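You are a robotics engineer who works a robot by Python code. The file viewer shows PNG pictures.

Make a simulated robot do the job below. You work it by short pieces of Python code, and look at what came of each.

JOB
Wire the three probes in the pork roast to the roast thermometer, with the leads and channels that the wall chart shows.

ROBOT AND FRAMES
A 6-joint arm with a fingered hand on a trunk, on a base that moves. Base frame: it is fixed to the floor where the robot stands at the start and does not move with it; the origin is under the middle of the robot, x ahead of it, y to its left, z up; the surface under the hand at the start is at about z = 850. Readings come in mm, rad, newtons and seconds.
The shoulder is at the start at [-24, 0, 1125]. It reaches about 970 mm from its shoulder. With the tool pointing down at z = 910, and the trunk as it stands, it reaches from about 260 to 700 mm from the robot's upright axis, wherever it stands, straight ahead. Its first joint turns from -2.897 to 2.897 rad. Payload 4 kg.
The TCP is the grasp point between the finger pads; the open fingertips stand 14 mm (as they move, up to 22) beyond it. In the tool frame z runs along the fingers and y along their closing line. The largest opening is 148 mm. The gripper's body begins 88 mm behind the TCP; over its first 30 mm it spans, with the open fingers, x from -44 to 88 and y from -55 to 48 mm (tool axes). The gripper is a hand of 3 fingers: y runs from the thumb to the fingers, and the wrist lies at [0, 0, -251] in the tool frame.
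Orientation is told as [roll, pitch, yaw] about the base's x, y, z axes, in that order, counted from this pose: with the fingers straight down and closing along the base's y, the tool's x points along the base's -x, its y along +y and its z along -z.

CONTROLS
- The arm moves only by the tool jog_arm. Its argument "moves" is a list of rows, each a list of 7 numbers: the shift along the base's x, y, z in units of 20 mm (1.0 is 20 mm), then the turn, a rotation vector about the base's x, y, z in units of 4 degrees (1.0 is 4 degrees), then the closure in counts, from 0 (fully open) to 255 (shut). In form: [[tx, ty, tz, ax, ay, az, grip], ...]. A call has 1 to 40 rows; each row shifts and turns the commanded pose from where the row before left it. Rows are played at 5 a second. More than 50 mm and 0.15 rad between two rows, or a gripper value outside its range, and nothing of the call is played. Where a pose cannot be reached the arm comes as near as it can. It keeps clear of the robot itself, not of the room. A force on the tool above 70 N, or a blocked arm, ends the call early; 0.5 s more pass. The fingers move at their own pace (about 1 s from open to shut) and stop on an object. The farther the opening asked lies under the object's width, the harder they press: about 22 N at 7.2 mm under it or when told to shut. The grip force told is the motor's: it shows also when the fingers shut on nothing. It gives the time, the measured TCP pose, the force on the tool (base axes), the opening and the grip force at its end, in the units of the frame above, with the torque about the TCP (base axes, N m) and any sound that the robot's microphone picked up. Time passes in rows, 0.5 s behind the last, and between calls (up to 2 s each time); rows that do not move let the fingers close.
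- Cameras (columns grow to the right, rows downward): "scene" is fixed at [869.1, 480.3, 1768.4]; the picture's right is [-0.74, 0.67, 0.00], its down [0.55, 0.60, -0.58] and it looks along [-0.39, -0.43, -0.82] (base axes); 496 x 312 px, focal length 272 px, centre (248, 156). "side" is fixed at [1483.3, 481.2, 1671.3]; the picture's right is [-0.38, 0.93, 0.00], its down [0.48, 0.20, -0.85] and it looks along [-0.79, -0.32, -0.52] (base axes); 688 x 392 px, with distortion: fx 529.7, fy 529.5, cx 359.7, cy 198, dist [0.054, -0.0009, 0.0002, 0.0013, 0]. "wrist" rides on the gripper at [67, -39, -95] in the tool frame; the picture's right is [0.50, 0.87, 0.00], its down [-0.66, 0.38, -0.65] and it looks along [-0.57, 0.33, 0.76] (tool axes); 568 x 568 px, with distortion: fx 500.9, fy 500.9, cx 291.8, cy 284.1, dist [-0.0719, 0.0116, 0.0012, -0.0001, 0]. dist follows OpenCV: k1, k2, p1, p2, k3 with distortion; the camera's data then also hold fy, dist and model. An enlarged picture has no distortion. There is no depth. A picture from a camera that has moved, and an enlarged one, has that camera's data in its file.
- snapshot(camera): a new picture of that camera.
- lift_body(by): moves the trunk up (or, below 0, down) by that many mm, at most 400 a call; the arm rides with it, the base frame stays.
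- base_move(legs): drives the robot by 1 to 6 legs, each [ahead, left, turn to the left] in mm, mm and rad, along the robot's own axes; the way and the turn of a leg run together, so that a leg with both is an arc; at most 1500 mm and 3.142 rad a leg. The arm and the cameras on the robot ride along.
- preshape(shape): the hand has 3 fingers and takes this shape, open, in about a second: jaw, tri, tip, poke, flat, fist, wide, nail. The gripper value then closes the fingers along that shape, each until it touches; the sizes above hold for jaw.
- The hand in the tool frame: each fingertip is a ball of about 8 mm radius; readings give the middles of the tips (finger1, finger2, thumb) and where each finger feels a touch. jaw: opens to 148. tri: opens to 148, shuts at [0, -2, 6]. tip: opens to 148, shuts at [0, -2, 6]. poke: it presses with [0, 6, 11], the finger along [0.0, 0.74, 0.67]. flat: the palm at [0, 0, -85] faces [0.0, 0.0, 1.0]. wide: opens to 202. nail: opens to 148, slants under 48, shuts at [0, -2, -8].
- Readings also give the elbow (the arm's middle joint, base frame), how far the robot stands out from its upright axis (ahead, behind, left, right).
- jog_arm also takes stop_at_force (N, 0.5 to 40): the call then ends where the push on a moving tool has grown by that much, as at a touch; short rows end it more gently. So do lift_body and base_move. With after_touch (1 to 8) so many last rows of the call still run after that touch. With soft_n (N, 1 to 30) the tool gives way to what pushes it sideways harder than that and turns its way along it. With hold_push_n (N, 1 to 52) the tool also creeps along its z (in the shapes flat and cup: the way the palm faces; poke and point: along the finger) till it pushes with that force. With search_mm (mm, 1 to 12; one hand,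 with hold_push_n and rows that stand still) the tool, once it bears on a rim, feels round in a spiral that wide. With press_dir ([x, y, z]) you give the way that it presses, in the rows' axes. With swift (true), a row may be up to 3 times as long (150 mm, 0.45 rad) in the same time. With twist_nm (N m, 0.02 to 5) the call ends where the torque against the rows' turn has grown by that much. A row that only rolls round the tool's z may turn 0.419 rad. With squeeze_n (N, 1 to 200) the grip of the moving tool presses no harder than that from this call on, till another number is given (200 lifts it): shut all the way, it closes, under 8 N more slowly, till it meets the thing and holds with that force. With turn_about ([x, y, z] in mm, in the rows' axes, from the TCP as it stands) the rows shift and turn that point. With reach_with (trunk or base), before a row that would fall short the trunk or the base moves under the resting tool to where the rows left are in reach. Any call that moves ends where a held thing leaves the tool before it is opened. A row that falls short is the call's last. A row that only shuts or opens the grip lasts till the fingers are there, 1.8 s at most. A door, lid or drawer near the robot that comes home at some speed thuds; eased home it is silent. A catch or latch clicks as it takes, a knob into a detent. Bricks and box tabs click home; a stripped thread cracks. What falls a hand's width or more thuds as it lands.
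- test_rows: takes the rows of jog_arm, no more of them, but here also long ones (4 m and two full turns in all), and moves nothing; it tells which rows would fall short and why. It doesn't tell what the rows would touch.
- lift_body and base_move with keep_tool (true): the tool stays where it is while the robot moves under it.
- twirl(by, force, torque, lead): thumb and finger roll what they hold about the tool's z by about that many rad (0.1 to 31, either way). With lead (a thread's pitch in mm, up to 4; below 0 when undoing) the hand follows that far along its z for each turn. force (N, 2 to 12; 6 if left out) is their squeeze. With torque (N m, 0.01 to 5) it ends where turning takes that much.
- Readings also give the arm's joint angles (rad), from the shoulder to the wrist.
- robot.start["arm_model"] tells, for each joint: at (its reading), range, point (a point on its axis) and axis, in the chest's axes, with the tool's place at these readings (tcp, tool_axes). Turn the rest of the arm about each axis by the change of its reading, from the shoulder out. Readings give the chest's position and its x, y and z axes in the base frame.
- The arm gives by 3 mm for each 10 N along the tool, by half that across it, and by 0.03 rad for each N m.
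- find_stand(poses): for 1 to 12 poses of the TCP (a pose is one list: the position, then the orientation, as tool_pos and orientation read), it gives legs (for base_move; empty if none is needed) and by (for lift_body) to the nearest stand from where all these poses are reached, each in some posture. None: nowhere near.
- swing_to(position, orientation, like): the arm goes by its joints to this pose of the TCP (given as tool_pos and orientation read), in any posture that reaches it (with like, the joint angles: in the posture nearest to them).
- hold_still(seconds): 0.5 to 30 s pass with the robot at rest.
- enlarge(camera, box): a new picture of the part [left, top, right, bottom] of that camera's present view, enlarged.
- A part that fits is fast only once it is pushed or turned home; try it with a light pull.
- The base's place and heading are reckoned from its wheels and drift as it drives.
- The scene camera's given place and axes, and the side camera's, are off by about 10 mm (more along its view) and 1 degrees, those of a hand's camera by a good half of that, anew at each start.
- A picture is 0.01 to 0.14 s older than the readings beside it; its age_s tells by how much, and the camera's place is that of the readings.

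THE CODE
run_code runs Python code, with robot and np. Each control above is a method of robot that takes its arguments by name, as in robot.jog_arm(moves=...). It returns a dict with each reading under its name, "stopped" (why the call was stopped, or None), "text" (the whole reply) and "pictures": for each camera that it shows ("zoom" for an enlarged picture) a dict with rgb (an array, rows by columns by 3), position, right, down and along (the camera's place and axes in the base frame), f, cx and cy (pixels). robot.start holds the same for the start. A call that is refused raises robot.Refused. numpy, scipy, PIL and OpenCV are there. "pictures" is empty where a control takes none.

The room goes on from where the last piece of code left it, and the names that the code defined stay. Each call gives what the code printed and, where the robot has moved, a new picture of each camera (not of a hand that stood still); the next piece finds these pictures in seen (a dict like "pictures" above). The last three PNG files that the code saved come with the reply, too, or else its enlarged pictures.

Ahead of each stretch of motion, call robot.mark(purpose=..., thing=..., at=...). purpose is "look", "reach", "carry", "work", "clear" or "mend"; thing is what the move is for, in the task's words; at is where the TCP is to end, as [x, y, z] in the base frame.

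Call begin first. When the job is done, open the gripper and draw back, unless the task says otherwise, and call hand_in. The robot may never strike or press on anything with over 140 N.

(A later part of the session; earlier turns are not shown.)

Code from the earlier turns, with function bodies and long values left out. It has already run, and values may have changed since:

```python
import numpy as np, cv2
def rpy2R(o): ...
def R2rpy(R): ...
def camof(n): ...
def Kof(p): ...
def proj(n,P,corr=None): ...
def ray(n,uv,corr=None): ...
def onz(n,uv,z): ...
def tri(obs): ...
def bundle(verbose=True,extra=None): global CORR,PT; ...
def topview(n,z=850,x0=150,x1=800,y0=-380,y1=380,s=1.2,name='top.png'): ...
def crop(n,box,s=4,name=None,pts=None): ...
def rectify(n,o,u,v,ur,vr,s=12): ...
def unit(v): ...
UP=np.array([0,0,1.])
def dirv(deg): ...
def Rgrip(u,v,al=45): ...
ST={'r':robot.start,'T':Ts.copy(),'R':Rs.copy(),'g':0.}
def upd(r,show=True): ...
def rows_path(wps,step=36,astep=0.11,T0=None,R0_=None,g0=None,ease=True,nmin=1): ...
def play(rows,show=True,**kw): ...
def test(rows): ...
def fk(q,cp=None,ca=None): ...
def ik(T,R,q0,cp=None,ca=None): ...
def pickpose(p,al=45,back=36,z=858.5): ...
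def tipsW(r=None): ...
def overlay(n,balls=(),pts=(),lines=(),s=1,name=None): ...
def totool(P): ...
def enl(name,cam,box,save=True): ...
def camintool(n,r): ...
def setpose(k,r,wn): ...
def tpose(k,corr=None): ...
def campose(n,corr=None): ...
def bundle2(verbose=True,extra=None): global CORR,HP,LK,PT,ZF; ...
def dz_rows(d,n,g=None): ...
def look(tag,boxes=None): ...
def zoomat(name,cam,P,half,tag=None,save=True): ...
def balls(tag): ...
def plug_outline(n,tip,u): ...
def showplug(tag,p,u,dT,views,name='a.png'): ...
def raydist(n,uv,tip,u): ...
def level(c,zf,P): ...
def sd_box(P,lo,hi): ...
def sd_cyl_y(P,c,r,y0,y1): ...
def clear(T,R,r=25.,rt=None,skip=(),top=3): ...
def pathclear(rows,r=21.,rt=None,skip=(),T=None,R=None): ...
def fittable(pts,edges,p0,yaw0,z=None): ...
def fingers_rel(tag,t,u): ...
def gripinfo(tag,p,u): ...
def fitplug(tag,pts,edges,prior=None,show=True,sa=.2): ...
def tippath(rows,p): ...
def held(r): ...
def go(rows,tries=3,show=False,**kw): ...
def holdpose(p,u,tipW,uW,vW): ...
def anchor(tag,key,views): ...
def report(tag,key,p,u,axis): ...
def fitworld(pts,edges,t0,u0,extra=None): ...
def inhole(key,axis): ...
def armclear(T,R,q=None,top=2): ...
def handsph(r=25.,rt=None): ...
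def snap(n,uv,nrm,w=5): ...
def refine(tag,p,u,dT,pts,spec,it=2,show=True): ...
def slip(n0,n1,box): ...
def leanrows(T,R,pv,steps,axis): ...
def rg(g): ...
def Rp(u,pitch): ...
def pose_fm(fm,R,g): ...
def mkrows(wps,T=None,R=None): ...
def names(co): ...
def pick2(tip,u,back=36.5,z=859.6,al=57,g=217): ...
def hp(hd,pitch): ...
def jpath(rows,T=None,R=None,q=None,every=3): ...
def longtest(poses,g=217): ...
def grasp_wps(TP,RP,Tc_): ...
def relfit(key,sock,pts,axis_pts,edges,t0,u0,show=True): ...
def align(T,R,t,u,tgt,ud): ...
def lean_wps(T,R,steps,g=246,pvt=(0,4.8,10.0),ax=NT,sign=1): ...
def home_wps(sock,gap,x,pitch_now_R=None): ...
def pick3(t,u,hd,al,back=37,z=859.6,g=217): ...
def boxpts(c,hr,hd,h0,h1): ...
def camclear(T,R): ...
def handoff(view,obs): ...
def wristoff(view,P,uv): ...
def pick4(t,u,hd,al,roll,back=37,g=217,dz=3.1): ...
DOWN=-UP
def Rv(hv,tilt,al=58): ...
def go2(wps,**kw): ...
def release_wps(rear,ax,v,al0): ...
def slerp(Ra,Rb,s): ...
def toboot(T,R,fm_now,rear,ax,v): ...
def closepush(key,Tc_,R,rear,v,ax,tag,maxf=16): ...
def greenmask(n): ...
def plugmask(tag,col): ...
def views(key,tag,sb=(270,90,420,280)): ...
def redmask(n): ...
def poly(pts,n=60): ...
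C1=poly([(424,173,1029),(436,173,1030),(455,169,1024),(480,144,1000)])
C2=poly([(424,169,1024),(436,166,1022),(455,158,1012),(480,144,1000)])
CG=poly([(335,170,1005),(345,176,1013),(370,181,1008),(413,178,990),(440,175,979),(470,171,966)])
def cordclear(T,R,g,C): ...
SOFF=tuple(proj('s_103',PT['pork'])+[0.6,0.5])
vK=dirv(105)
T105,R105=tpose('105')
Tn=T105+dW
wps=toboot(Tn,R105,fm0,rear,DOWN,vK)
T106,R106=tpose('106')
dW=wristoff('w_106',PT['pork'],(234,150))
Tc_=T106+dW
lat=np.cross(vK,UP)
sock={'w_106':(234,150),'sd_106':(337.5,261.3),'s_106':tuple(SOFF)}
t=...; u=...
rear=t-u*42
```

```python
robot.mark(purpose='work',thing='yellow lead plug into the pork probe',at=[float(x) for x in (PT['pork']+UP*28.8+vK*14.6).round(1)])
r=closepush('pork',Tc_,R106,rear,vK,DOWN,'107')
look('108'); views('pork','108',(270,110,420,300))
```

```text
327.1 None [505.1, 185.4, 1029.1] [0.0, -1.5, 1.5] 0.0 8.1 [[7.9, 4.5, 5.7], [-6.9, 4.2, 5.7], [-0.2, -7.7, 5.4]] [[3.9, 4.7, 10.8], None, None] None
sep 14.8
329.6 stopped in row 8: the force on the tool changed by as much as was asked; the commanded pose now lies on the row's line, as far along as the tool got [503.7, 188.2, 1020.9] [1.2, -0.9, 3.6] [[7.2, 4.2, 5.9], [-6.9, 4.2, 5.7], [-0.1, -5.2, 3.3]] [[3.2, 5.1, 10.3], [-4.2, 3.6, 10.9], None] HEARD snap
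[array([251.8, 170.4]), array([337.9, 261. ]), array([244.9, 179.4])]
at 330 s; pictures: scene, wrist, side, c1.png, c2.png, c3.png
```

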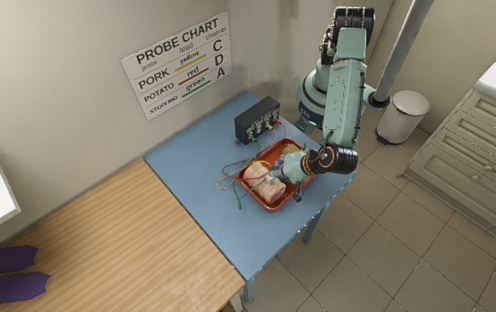

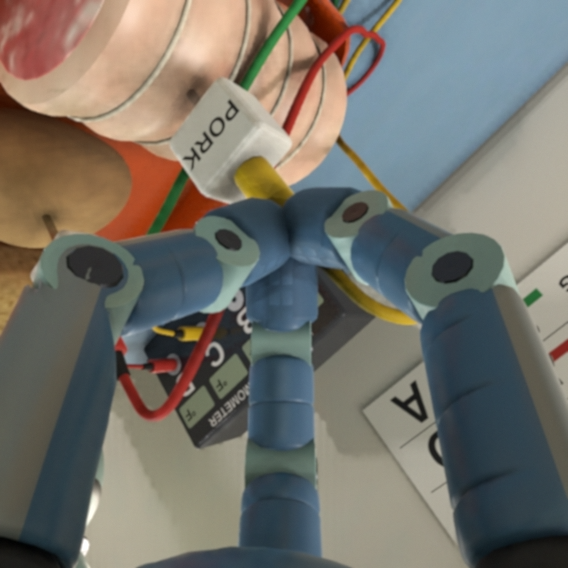

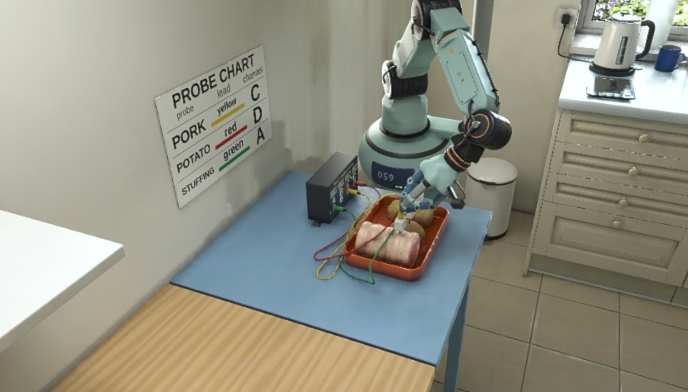

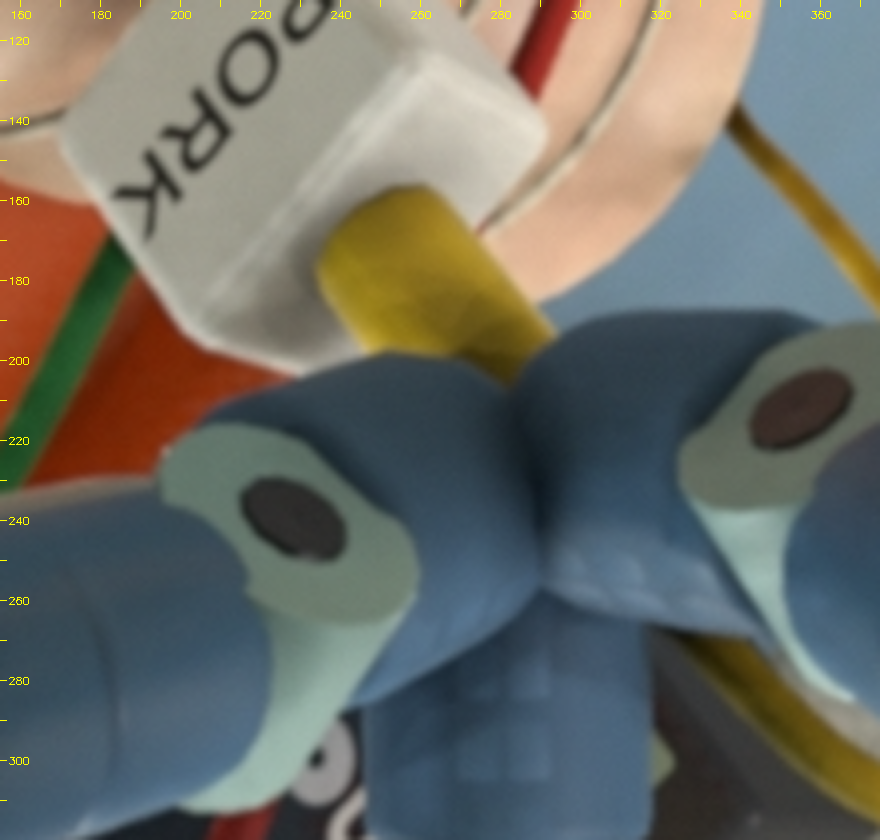

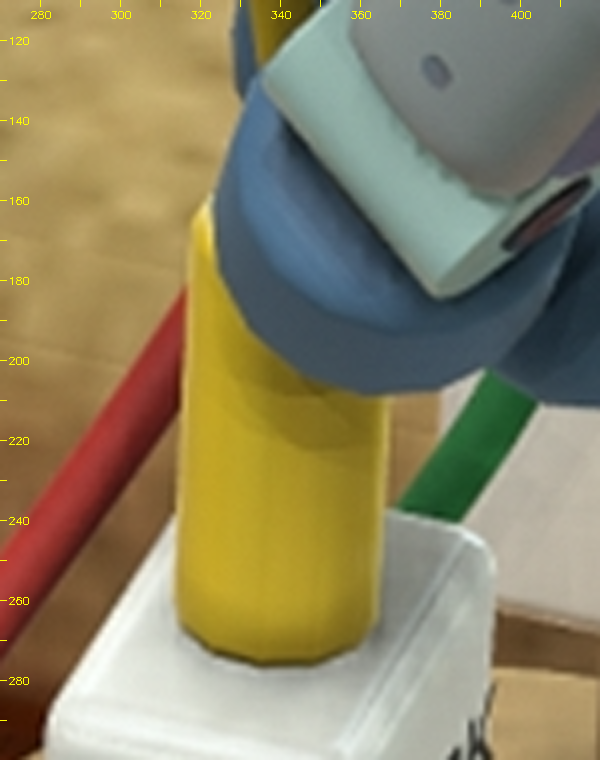

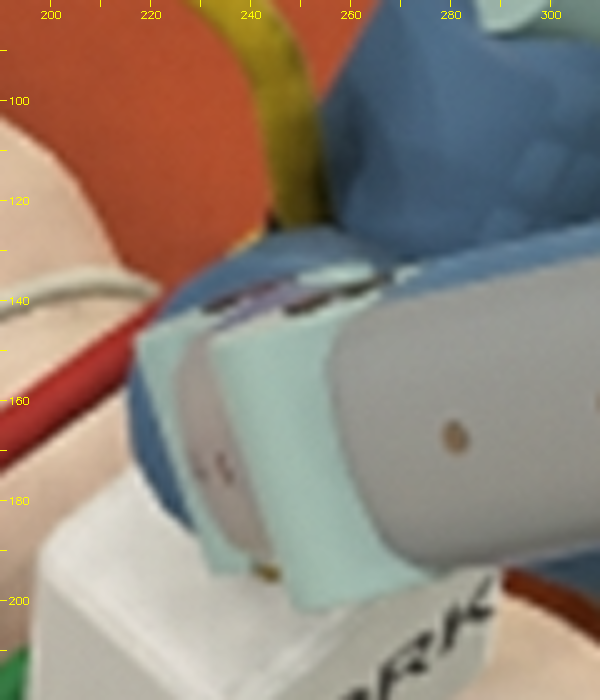

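```python
T,R=ST['T'].copy(),ST['R'].copy(); print(T,ST['g'],PT)
```

```text
[ 503.7  188.2 1020.9] 255.0 {'pork': array([506.67061148, 174.15333152, 985.31525749]), 'potato': array([413.51918275, 169.12977773, 959.91441503]), 'stuff': array([324.21936221, 164.46507394, 949.76358081]), 'R1t': array([664.15405706, 273.20169307, 855.87014761]), 'R1j': array([657.83498804, 221.39770822, 856.42017606]), 'R2t': array([710.25185357, 276.64223485, 856.24014236]), 'R2j': array([706.78057559, 224.92952175, 856.15420281]), 'G1t': array([ 648.12858089, -212.50901858,  856.41597441]), 'G1j': array([ 641.14898569, -161.25423366,  856.24327776]), 'G2t': array([ 687.89081688, -197.07502155,  856.79722287]), 'G2j': array([ 699.79041924, -146.82939371,  856.63214173]), 'Y1t': array([ 374.60012332, -266.14673816,  856.67982448]), 'Y1j': array([ 415.1301088 , -234.4080359 ,  856.67072484]), 'Y2t': array([ 349.79522457, -234.82898688,  856.34698732]), 'Y2j': array([ 390.79244956, -202.56734957,  856.80829586]), 'A': array([394.54344145, -51.43153722, 890.01193829]), 'B': array([346.12266527, -51.78946276, 889.98957447]), 'C': array([298.16719392, -51.54276657, 889.97698828]), 'D': array([250.23148128, -51.52701603, 889.94981031]), 'G1bt': array([373.21236611, -30.18948672, 856.13697711]), 'G1bj': array([417.59378326,  -9.95464596, 856.49016219])}
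at 330 s; pictures: none, as the robot has not moved
```

```python
T,R=ST['T'].copy(),ST['R'].copy()
w1=[(T+UP*2.5+vK*0.5,R,238),(T+UP*4.5+vK*3,R,224),(T+UP*9+vK*15,R,218),(T+UP*20+vK*34,R,205)]
rows1=mkrows(w1)
Tend=T+UP*135+vK*105+np.array([-25,0,0])
rows2=rows_path([(T+UP*55+vK*66+np.array([-5,0,0]),R,150),(Tend,R,0)],step=34,T0=w1[-1][0],R0_=R,g0=205,ease=False)
# ease the last rows
rows2=rows2[:-1]+[[*(np.array(rows2[-1][:6])*0.65),8.0],[*(np.array(rows2[-1][:6])*0.35),0.0]]
rows=rows1+[list(map(float,x)) for x in rows2]
print(np.round(rows,2))
o=jpath(rows,every=1)
for (Ti,Ri,q,e),rw in zip(o,rows): print(rw[6],[cordclear(Ti,Ri,rw[6],C) for C in (C1,C2,CG)],clear(Ti,Ri,r=rg(rw[6]),top=2))
print(robot.test_rows(moves=rows)['text'][:300])
```

```text
[[-1.000e-02  2.000e-02  1.200e-01  0.000e+00  0.000e+00  0.000e+00
   2.380e+02]
 [-3.000e-02  1.200e-01  1.000e-01  0.000e+00  0.000e+00  0.000e+00
   2.240e+02]
 [-1.600e-01  5.800e-01  2.200e-01  0.000e+00  0.000e+00  0.000e+00
   2.180e+02]
 [-2.500e-01  9.200e-01  5.500e-01  0.000e+00  0.000e+00  0.000e+00
   2.050e+02]
 [-3.800e-01  9.700e-01  9.900e-01  0.000e+00  0.000e+00  0.000e+00
   1.728e+02]
 [-4.100e-01  7.800e-01  1.080e+00  0.000e+00  0.000e+00  0.000e+00
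   1.368e+02]
 [-4.300e-01  6.700e-01  1.150e+00  0.000e+00  0.000e+00  0.000e+00
   9.120e+01]
 [-4.600e-01  5.700e-01  1.220e+00  0.000e+00  0.000e+00  0.000e+00
   4.560e+01]
 [-3.200e-01  2.800e-01  8.500e-01  0.000e+00  0.000e+00  0.000e+00
   8.000e+00]
 [-1.700e-01  1.500e-01  4.600e-01  0.000e+00  0.000e+00  0.000e+00
   0.000e+00]]
0 [ 504.  189. 1023.] [-0.62  0.64  1.39 -0.71  1.36  2.22] 0.0 [(19.0, 'probe_pork', 'tdist'), (57.4, 'pork', 'tdist')] ([(142.5, 'probe_pork')], np.float64(0.0))
1 [ 503.  191. 1025.] [-0.63  0.64  1.39 -0.71  1.36  2.22] 0.0 [(22.0, 'probe_pork', 'tdist'), (59.4, 'pork', 'tdist')] ([(145.5, 'probe_pork')], np.float64(0.0))
2 [ 500.  203. 1030.] [-0.65  0.65  1.36 -0.7   1.39  2.22] 0.0 [(33.1, 'probe_pork', 'tdist'), (64.2, 'pork', 'tdist')] ([(155.7, 'probe_pork')], np.float64(0.0))
3 [ 495.  221. 1041.] [-0.68  0.66  1.31 -0.69  1.44  2.22] 0.0 [(54.0, 'probe_pork', 'f2dist'), (77.4, 'pork', 'tdist')] ([(175.6, 'probe_pork')], np.float64(0.0))
4 [ 487.  240. 1061.] [-0.72  0.65  1.26 -0.67  1.5   2.21] 0.0 [(81.1, 'probe_pork', 'f2dist'), (102.6, 'pork', 'tdist')] ([(203.7, 'probe_pork')], np.float64(0.0))
5 [ 479.  256. 1082.] [-0.75  0.65  1.21 -0.66  1.56  2.2 ] 0.0 [(108.6, 'probe_pork', 'f2dist'), (129.3, 'pork', 'tdist')] ([(231.2, 'probe_pork')], np.float64(0.0))
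6 [ 470.  269. 1105.] [-0.78  0.64  1.16 -0.66  1.63  2.19] 0.0 [(135.7, 'probe_pork', 'tdist'), (156.9, 'pork', 'tdist')] ([(258.6, 'probe_pork')], np.float64(0.0))
7 [ 461.  281. 1130.] [-0.81  0.63  1.11 -0.65  1.69  2.17] 0.0 [(162.8, 'probe_pork', 'tdist'), (184.9, 'probe_potato', 'tdist')] ([(286.3, 'probe_pork')], np.float64(0.0))
8 [ 455.  287. 1147.] [-0.82  0.62  1.08 -0.65  1.73  2.16] 0.0 [(180.5, 'probe_pork', 'tdist'), (201.1, 'probe_potato', 'tdist')] ([(304.2, 'probe_pork')], np.float64(0.0))
9 [ 452.  290. 1156.] [-0.83  0.62  1.06 -0.65  1.75  2.15] 0.0 [(190.1, 'probe_pork', 'tdist'), (209.9, 'probe_potato', 'tdist')] ([(313.9, 'probe_pork')], np.float64(0.0))
238.0 [(18.9, 'f2dist'), (29.8, 'f2dist'), (50.3, 'tdist')] [(20.1, 'probe_pork', 'tdist'), (61.2, 'pork', 'tdist')]
224.0 [(18.9, 'f2dist'), (30.2, 'f2dist'), (51.6, 'tdist')] [(22.2, 'probe_pork', 'tdist'), (60.9, 'pork', 'tdist')]
218.0 [(23.3, 'f2dist'), (36.4, 'f2dist'), (58.7, 'f2dist')] [(33.1, 'probe_pork', 'tdist'), (64.4, 'pork', 'tdist')]
205.0 [(36.4, 'f2dist'), (48.8, 'f2dist'), (70.9, 'f2dist')] [(54.7, 'probe_pork', 'f2dist'), (75.9, 'pork', 'tdist')]
172.8 [(54.3, 'f2dist'), (64.3, 'f2dist'), (89.6, 'f2dist')] [(83.5, 'probe_pork', 'f2dist'), (99.4, 'pork', 'tdist')]
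136.8 [(73.2, 'f2dist'), (82.6, 'f2dist'), (108.0, 'f2dist')] [(113.7, 'probe_pork', 'f2dist'), (125.6, 'pork', 'tdist')]
91.2 [(97.0, 'f2dist'), (104.3, 'f2dist'), (126.0, 'f2dist')] [(143.5, 'probe_pork', 'tdist'), (152.9, 'pork', 'tdist')]
45.6 [(124.6, 'f2dist'), (130.9, 'f2dist'), (145.5, 'f2dist')] [(172.4, 'probe_pork', 'tdist'), (180.9, 'pork', 'tdist')]
8.0 [(144.3, 'f2dist'), (150.4, 'f2dist'), (160.9, 'f2dist')] [(191.2, 'probe_pork', 'tdist'), (199.2, 'pork', 'tdist')]
0.0 [(154.7, 'f2dist'), (160.8, 'f2dist'), (169.8, 'f2dist')] [(200.2, 'probe_pork', 'tdist'), (208.9, 'pork', 'tdist')]
every row is in reach
fingertips at the last pose, as now bent (base frame): [[460.0, 285.0, 1153.0], [447.0, 281.0, 1153.0], [451.0, 291.0, 1149.0]]
at 330 s; pictures: scene, wrist, side
```

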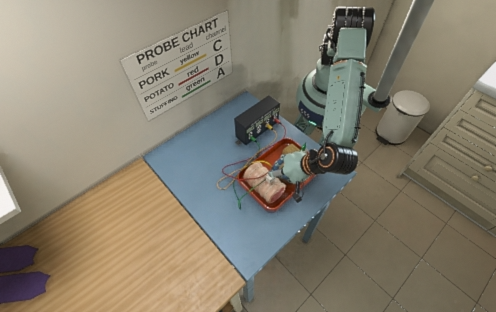

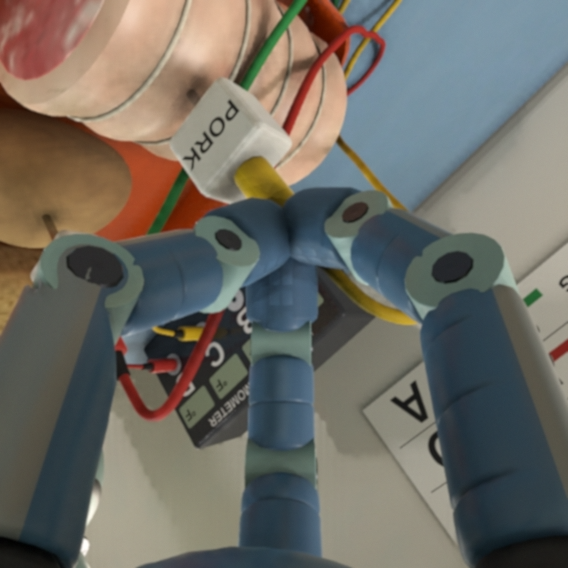

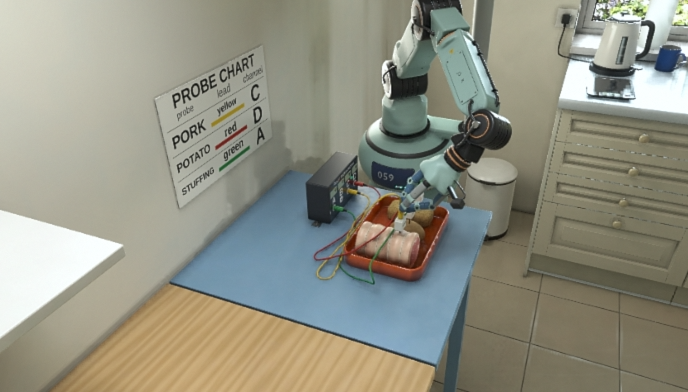

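```python
robot.mark(purpose='clear',thing='yellow lead plug in the pork probe',at=[float(x) for x in Tend.round(1)])
r=robot.jog_arm(moves=rows); upd(r,show=False); ST['g']=0.
print(r['t'],r['stopped'],r['tool_pos'],r['wrist_force'],r['gripper_width'],r.get('touch'),r.get('heard'))
from PIL import Image
a=robot.enlarge(camera='side',box=[295,140,465,300])['pictures']['zoom']; Image.fromarray(a['rgb']).resize((a['rgb'].shape[1]*2,a['rgb'].shape[0]*2),Image.LANCZOS).save('f1.png')
b=robot.enlarge(camera='scene',box=[210,90,330,220])['pictures']['zoom']; Image.fromarray(b['rgb']).resize((b['rgb'].shape[1]*2,b['rgb'].shape[0]*2),Image.LANCZOS).save('f2.png')
```

```text
332.0 None [452.3, 289.8, 1155.9] [0.6, -1.0, 0.2] 137.4 None None
at 332 s; pictures: scene, wrist, side, f1.png, f2.png
```

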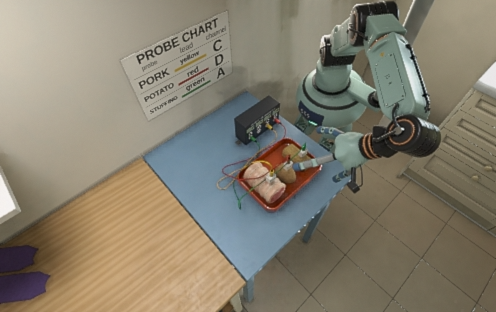

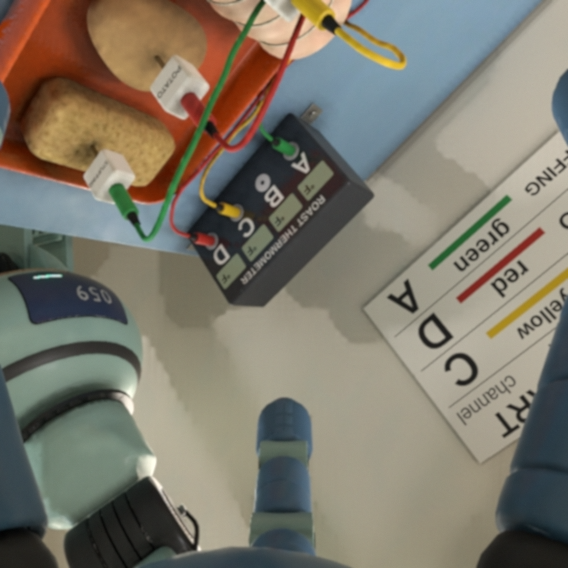

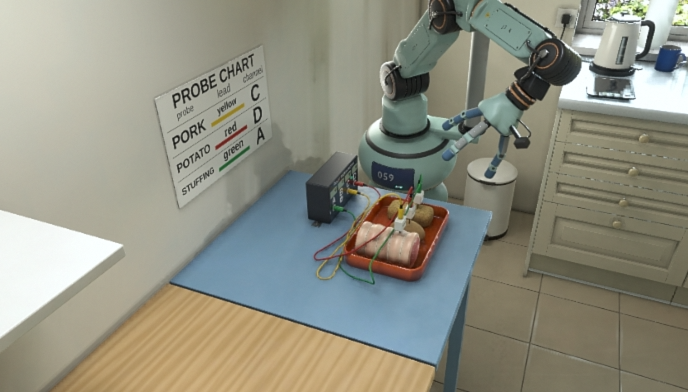

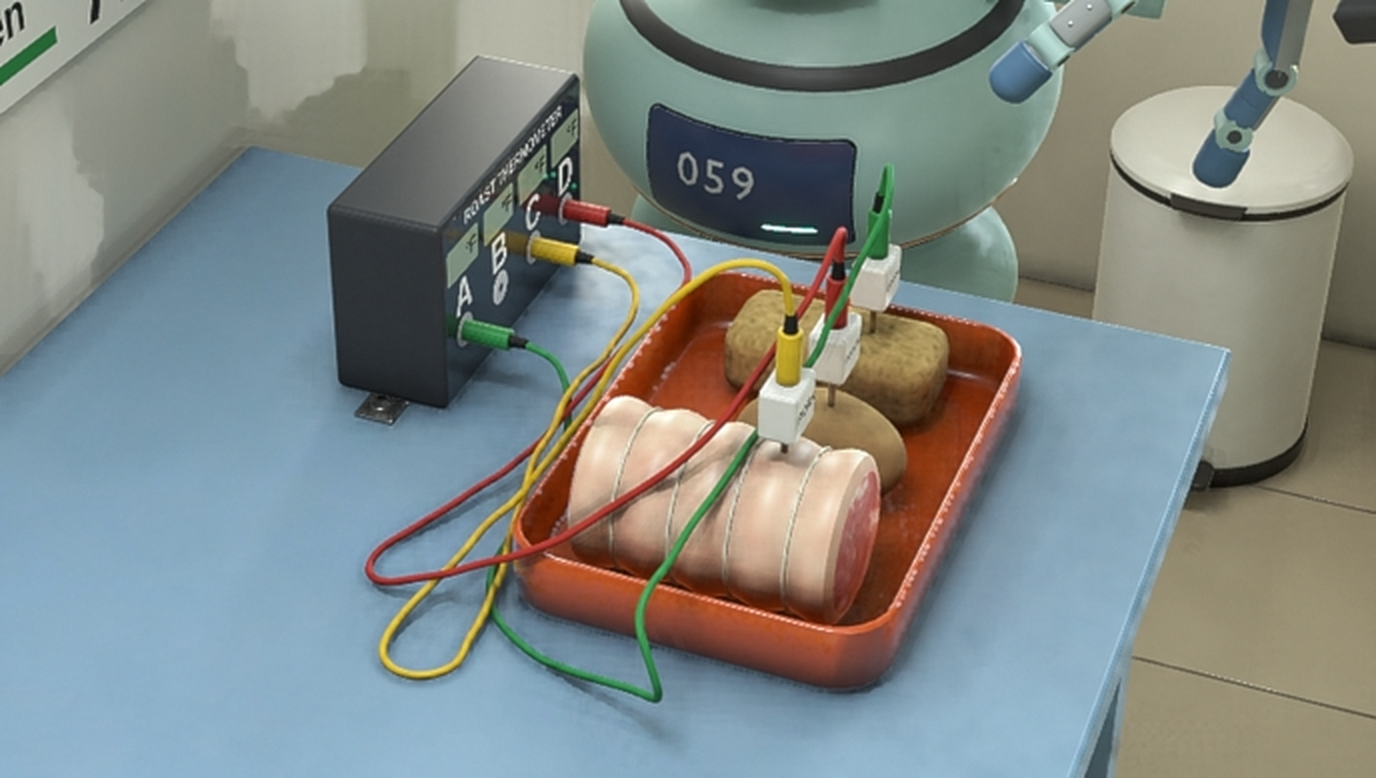

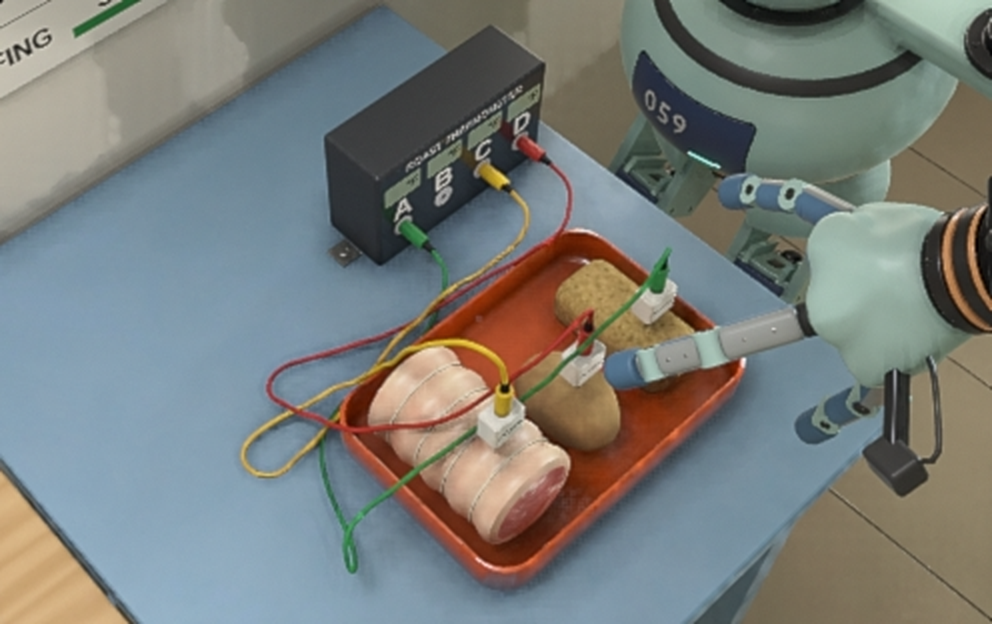

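```python
def sv(cam,box,name,k=2):
    a=robot.enlarge(camera=cam,box=box)['pictures']['zoom']['rgb']
    return Image.fromarray(a).resize((int(a.shape[1]*k),int(a.shape[0]*k)),Image.LANCZOS)
sv('wrist',[70,20,340,290],'',1.7).save('f1.png')
i1=sv('side',[325,170,375,222],'',1.6); i2=sv('side',[380,172,440,240],'',1.6)
W=Image.new('RGB',(i1.width,i1.height+i2.height)); W.paste(i1,(0,0)); W.paste(i2,(0,i1.height)); W.save('f2.png')
sv('scene',[115,5,240,125],'',1.5).save('f3.png')
```

```text
at 332 s; pictures: f1.png, f2.png, f3.png
```

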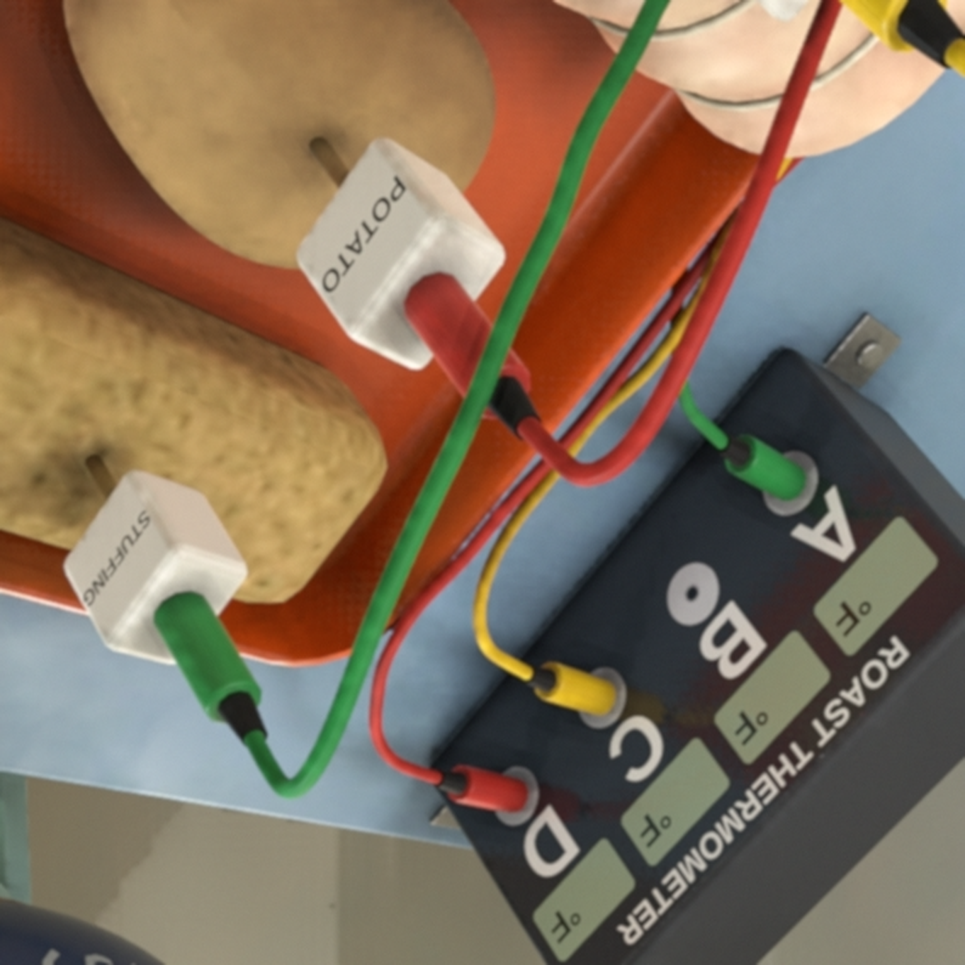

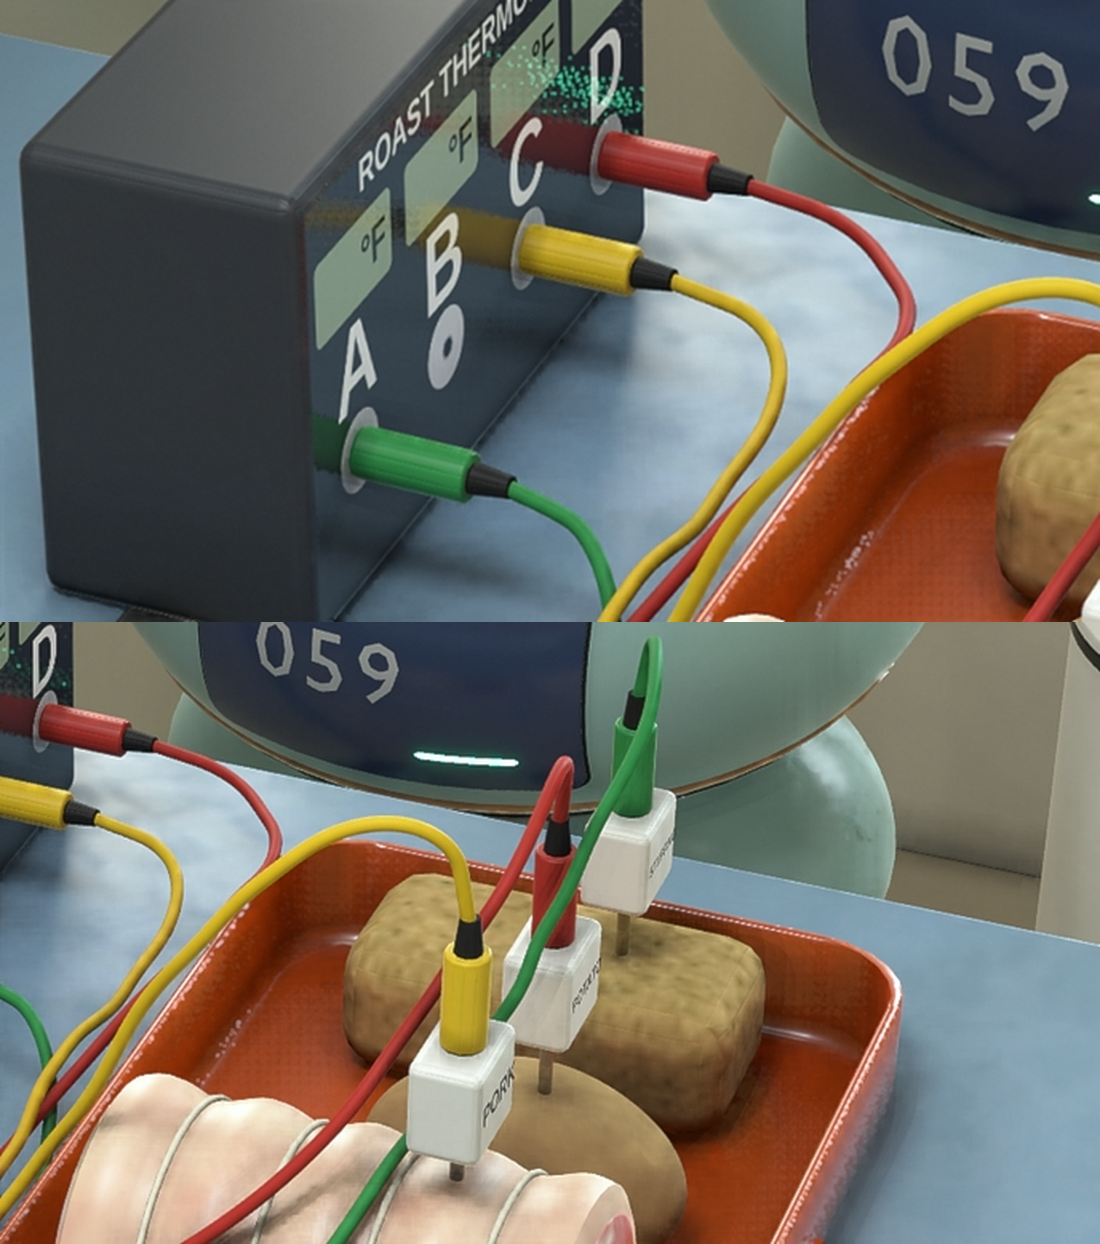

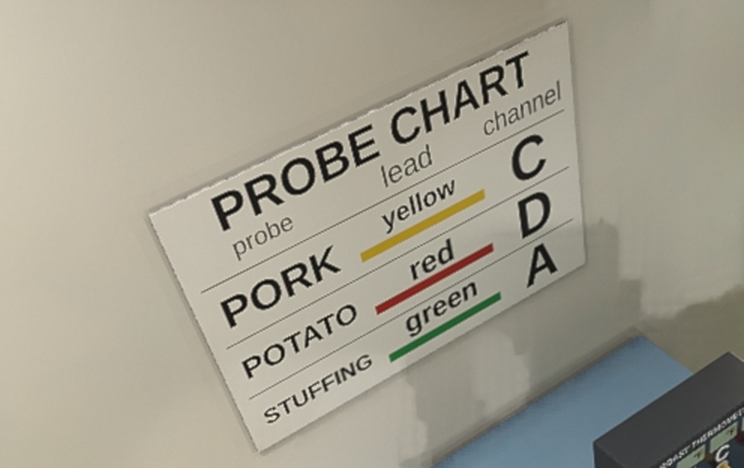

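Request:
hand_in()

```text
Handed in.
```

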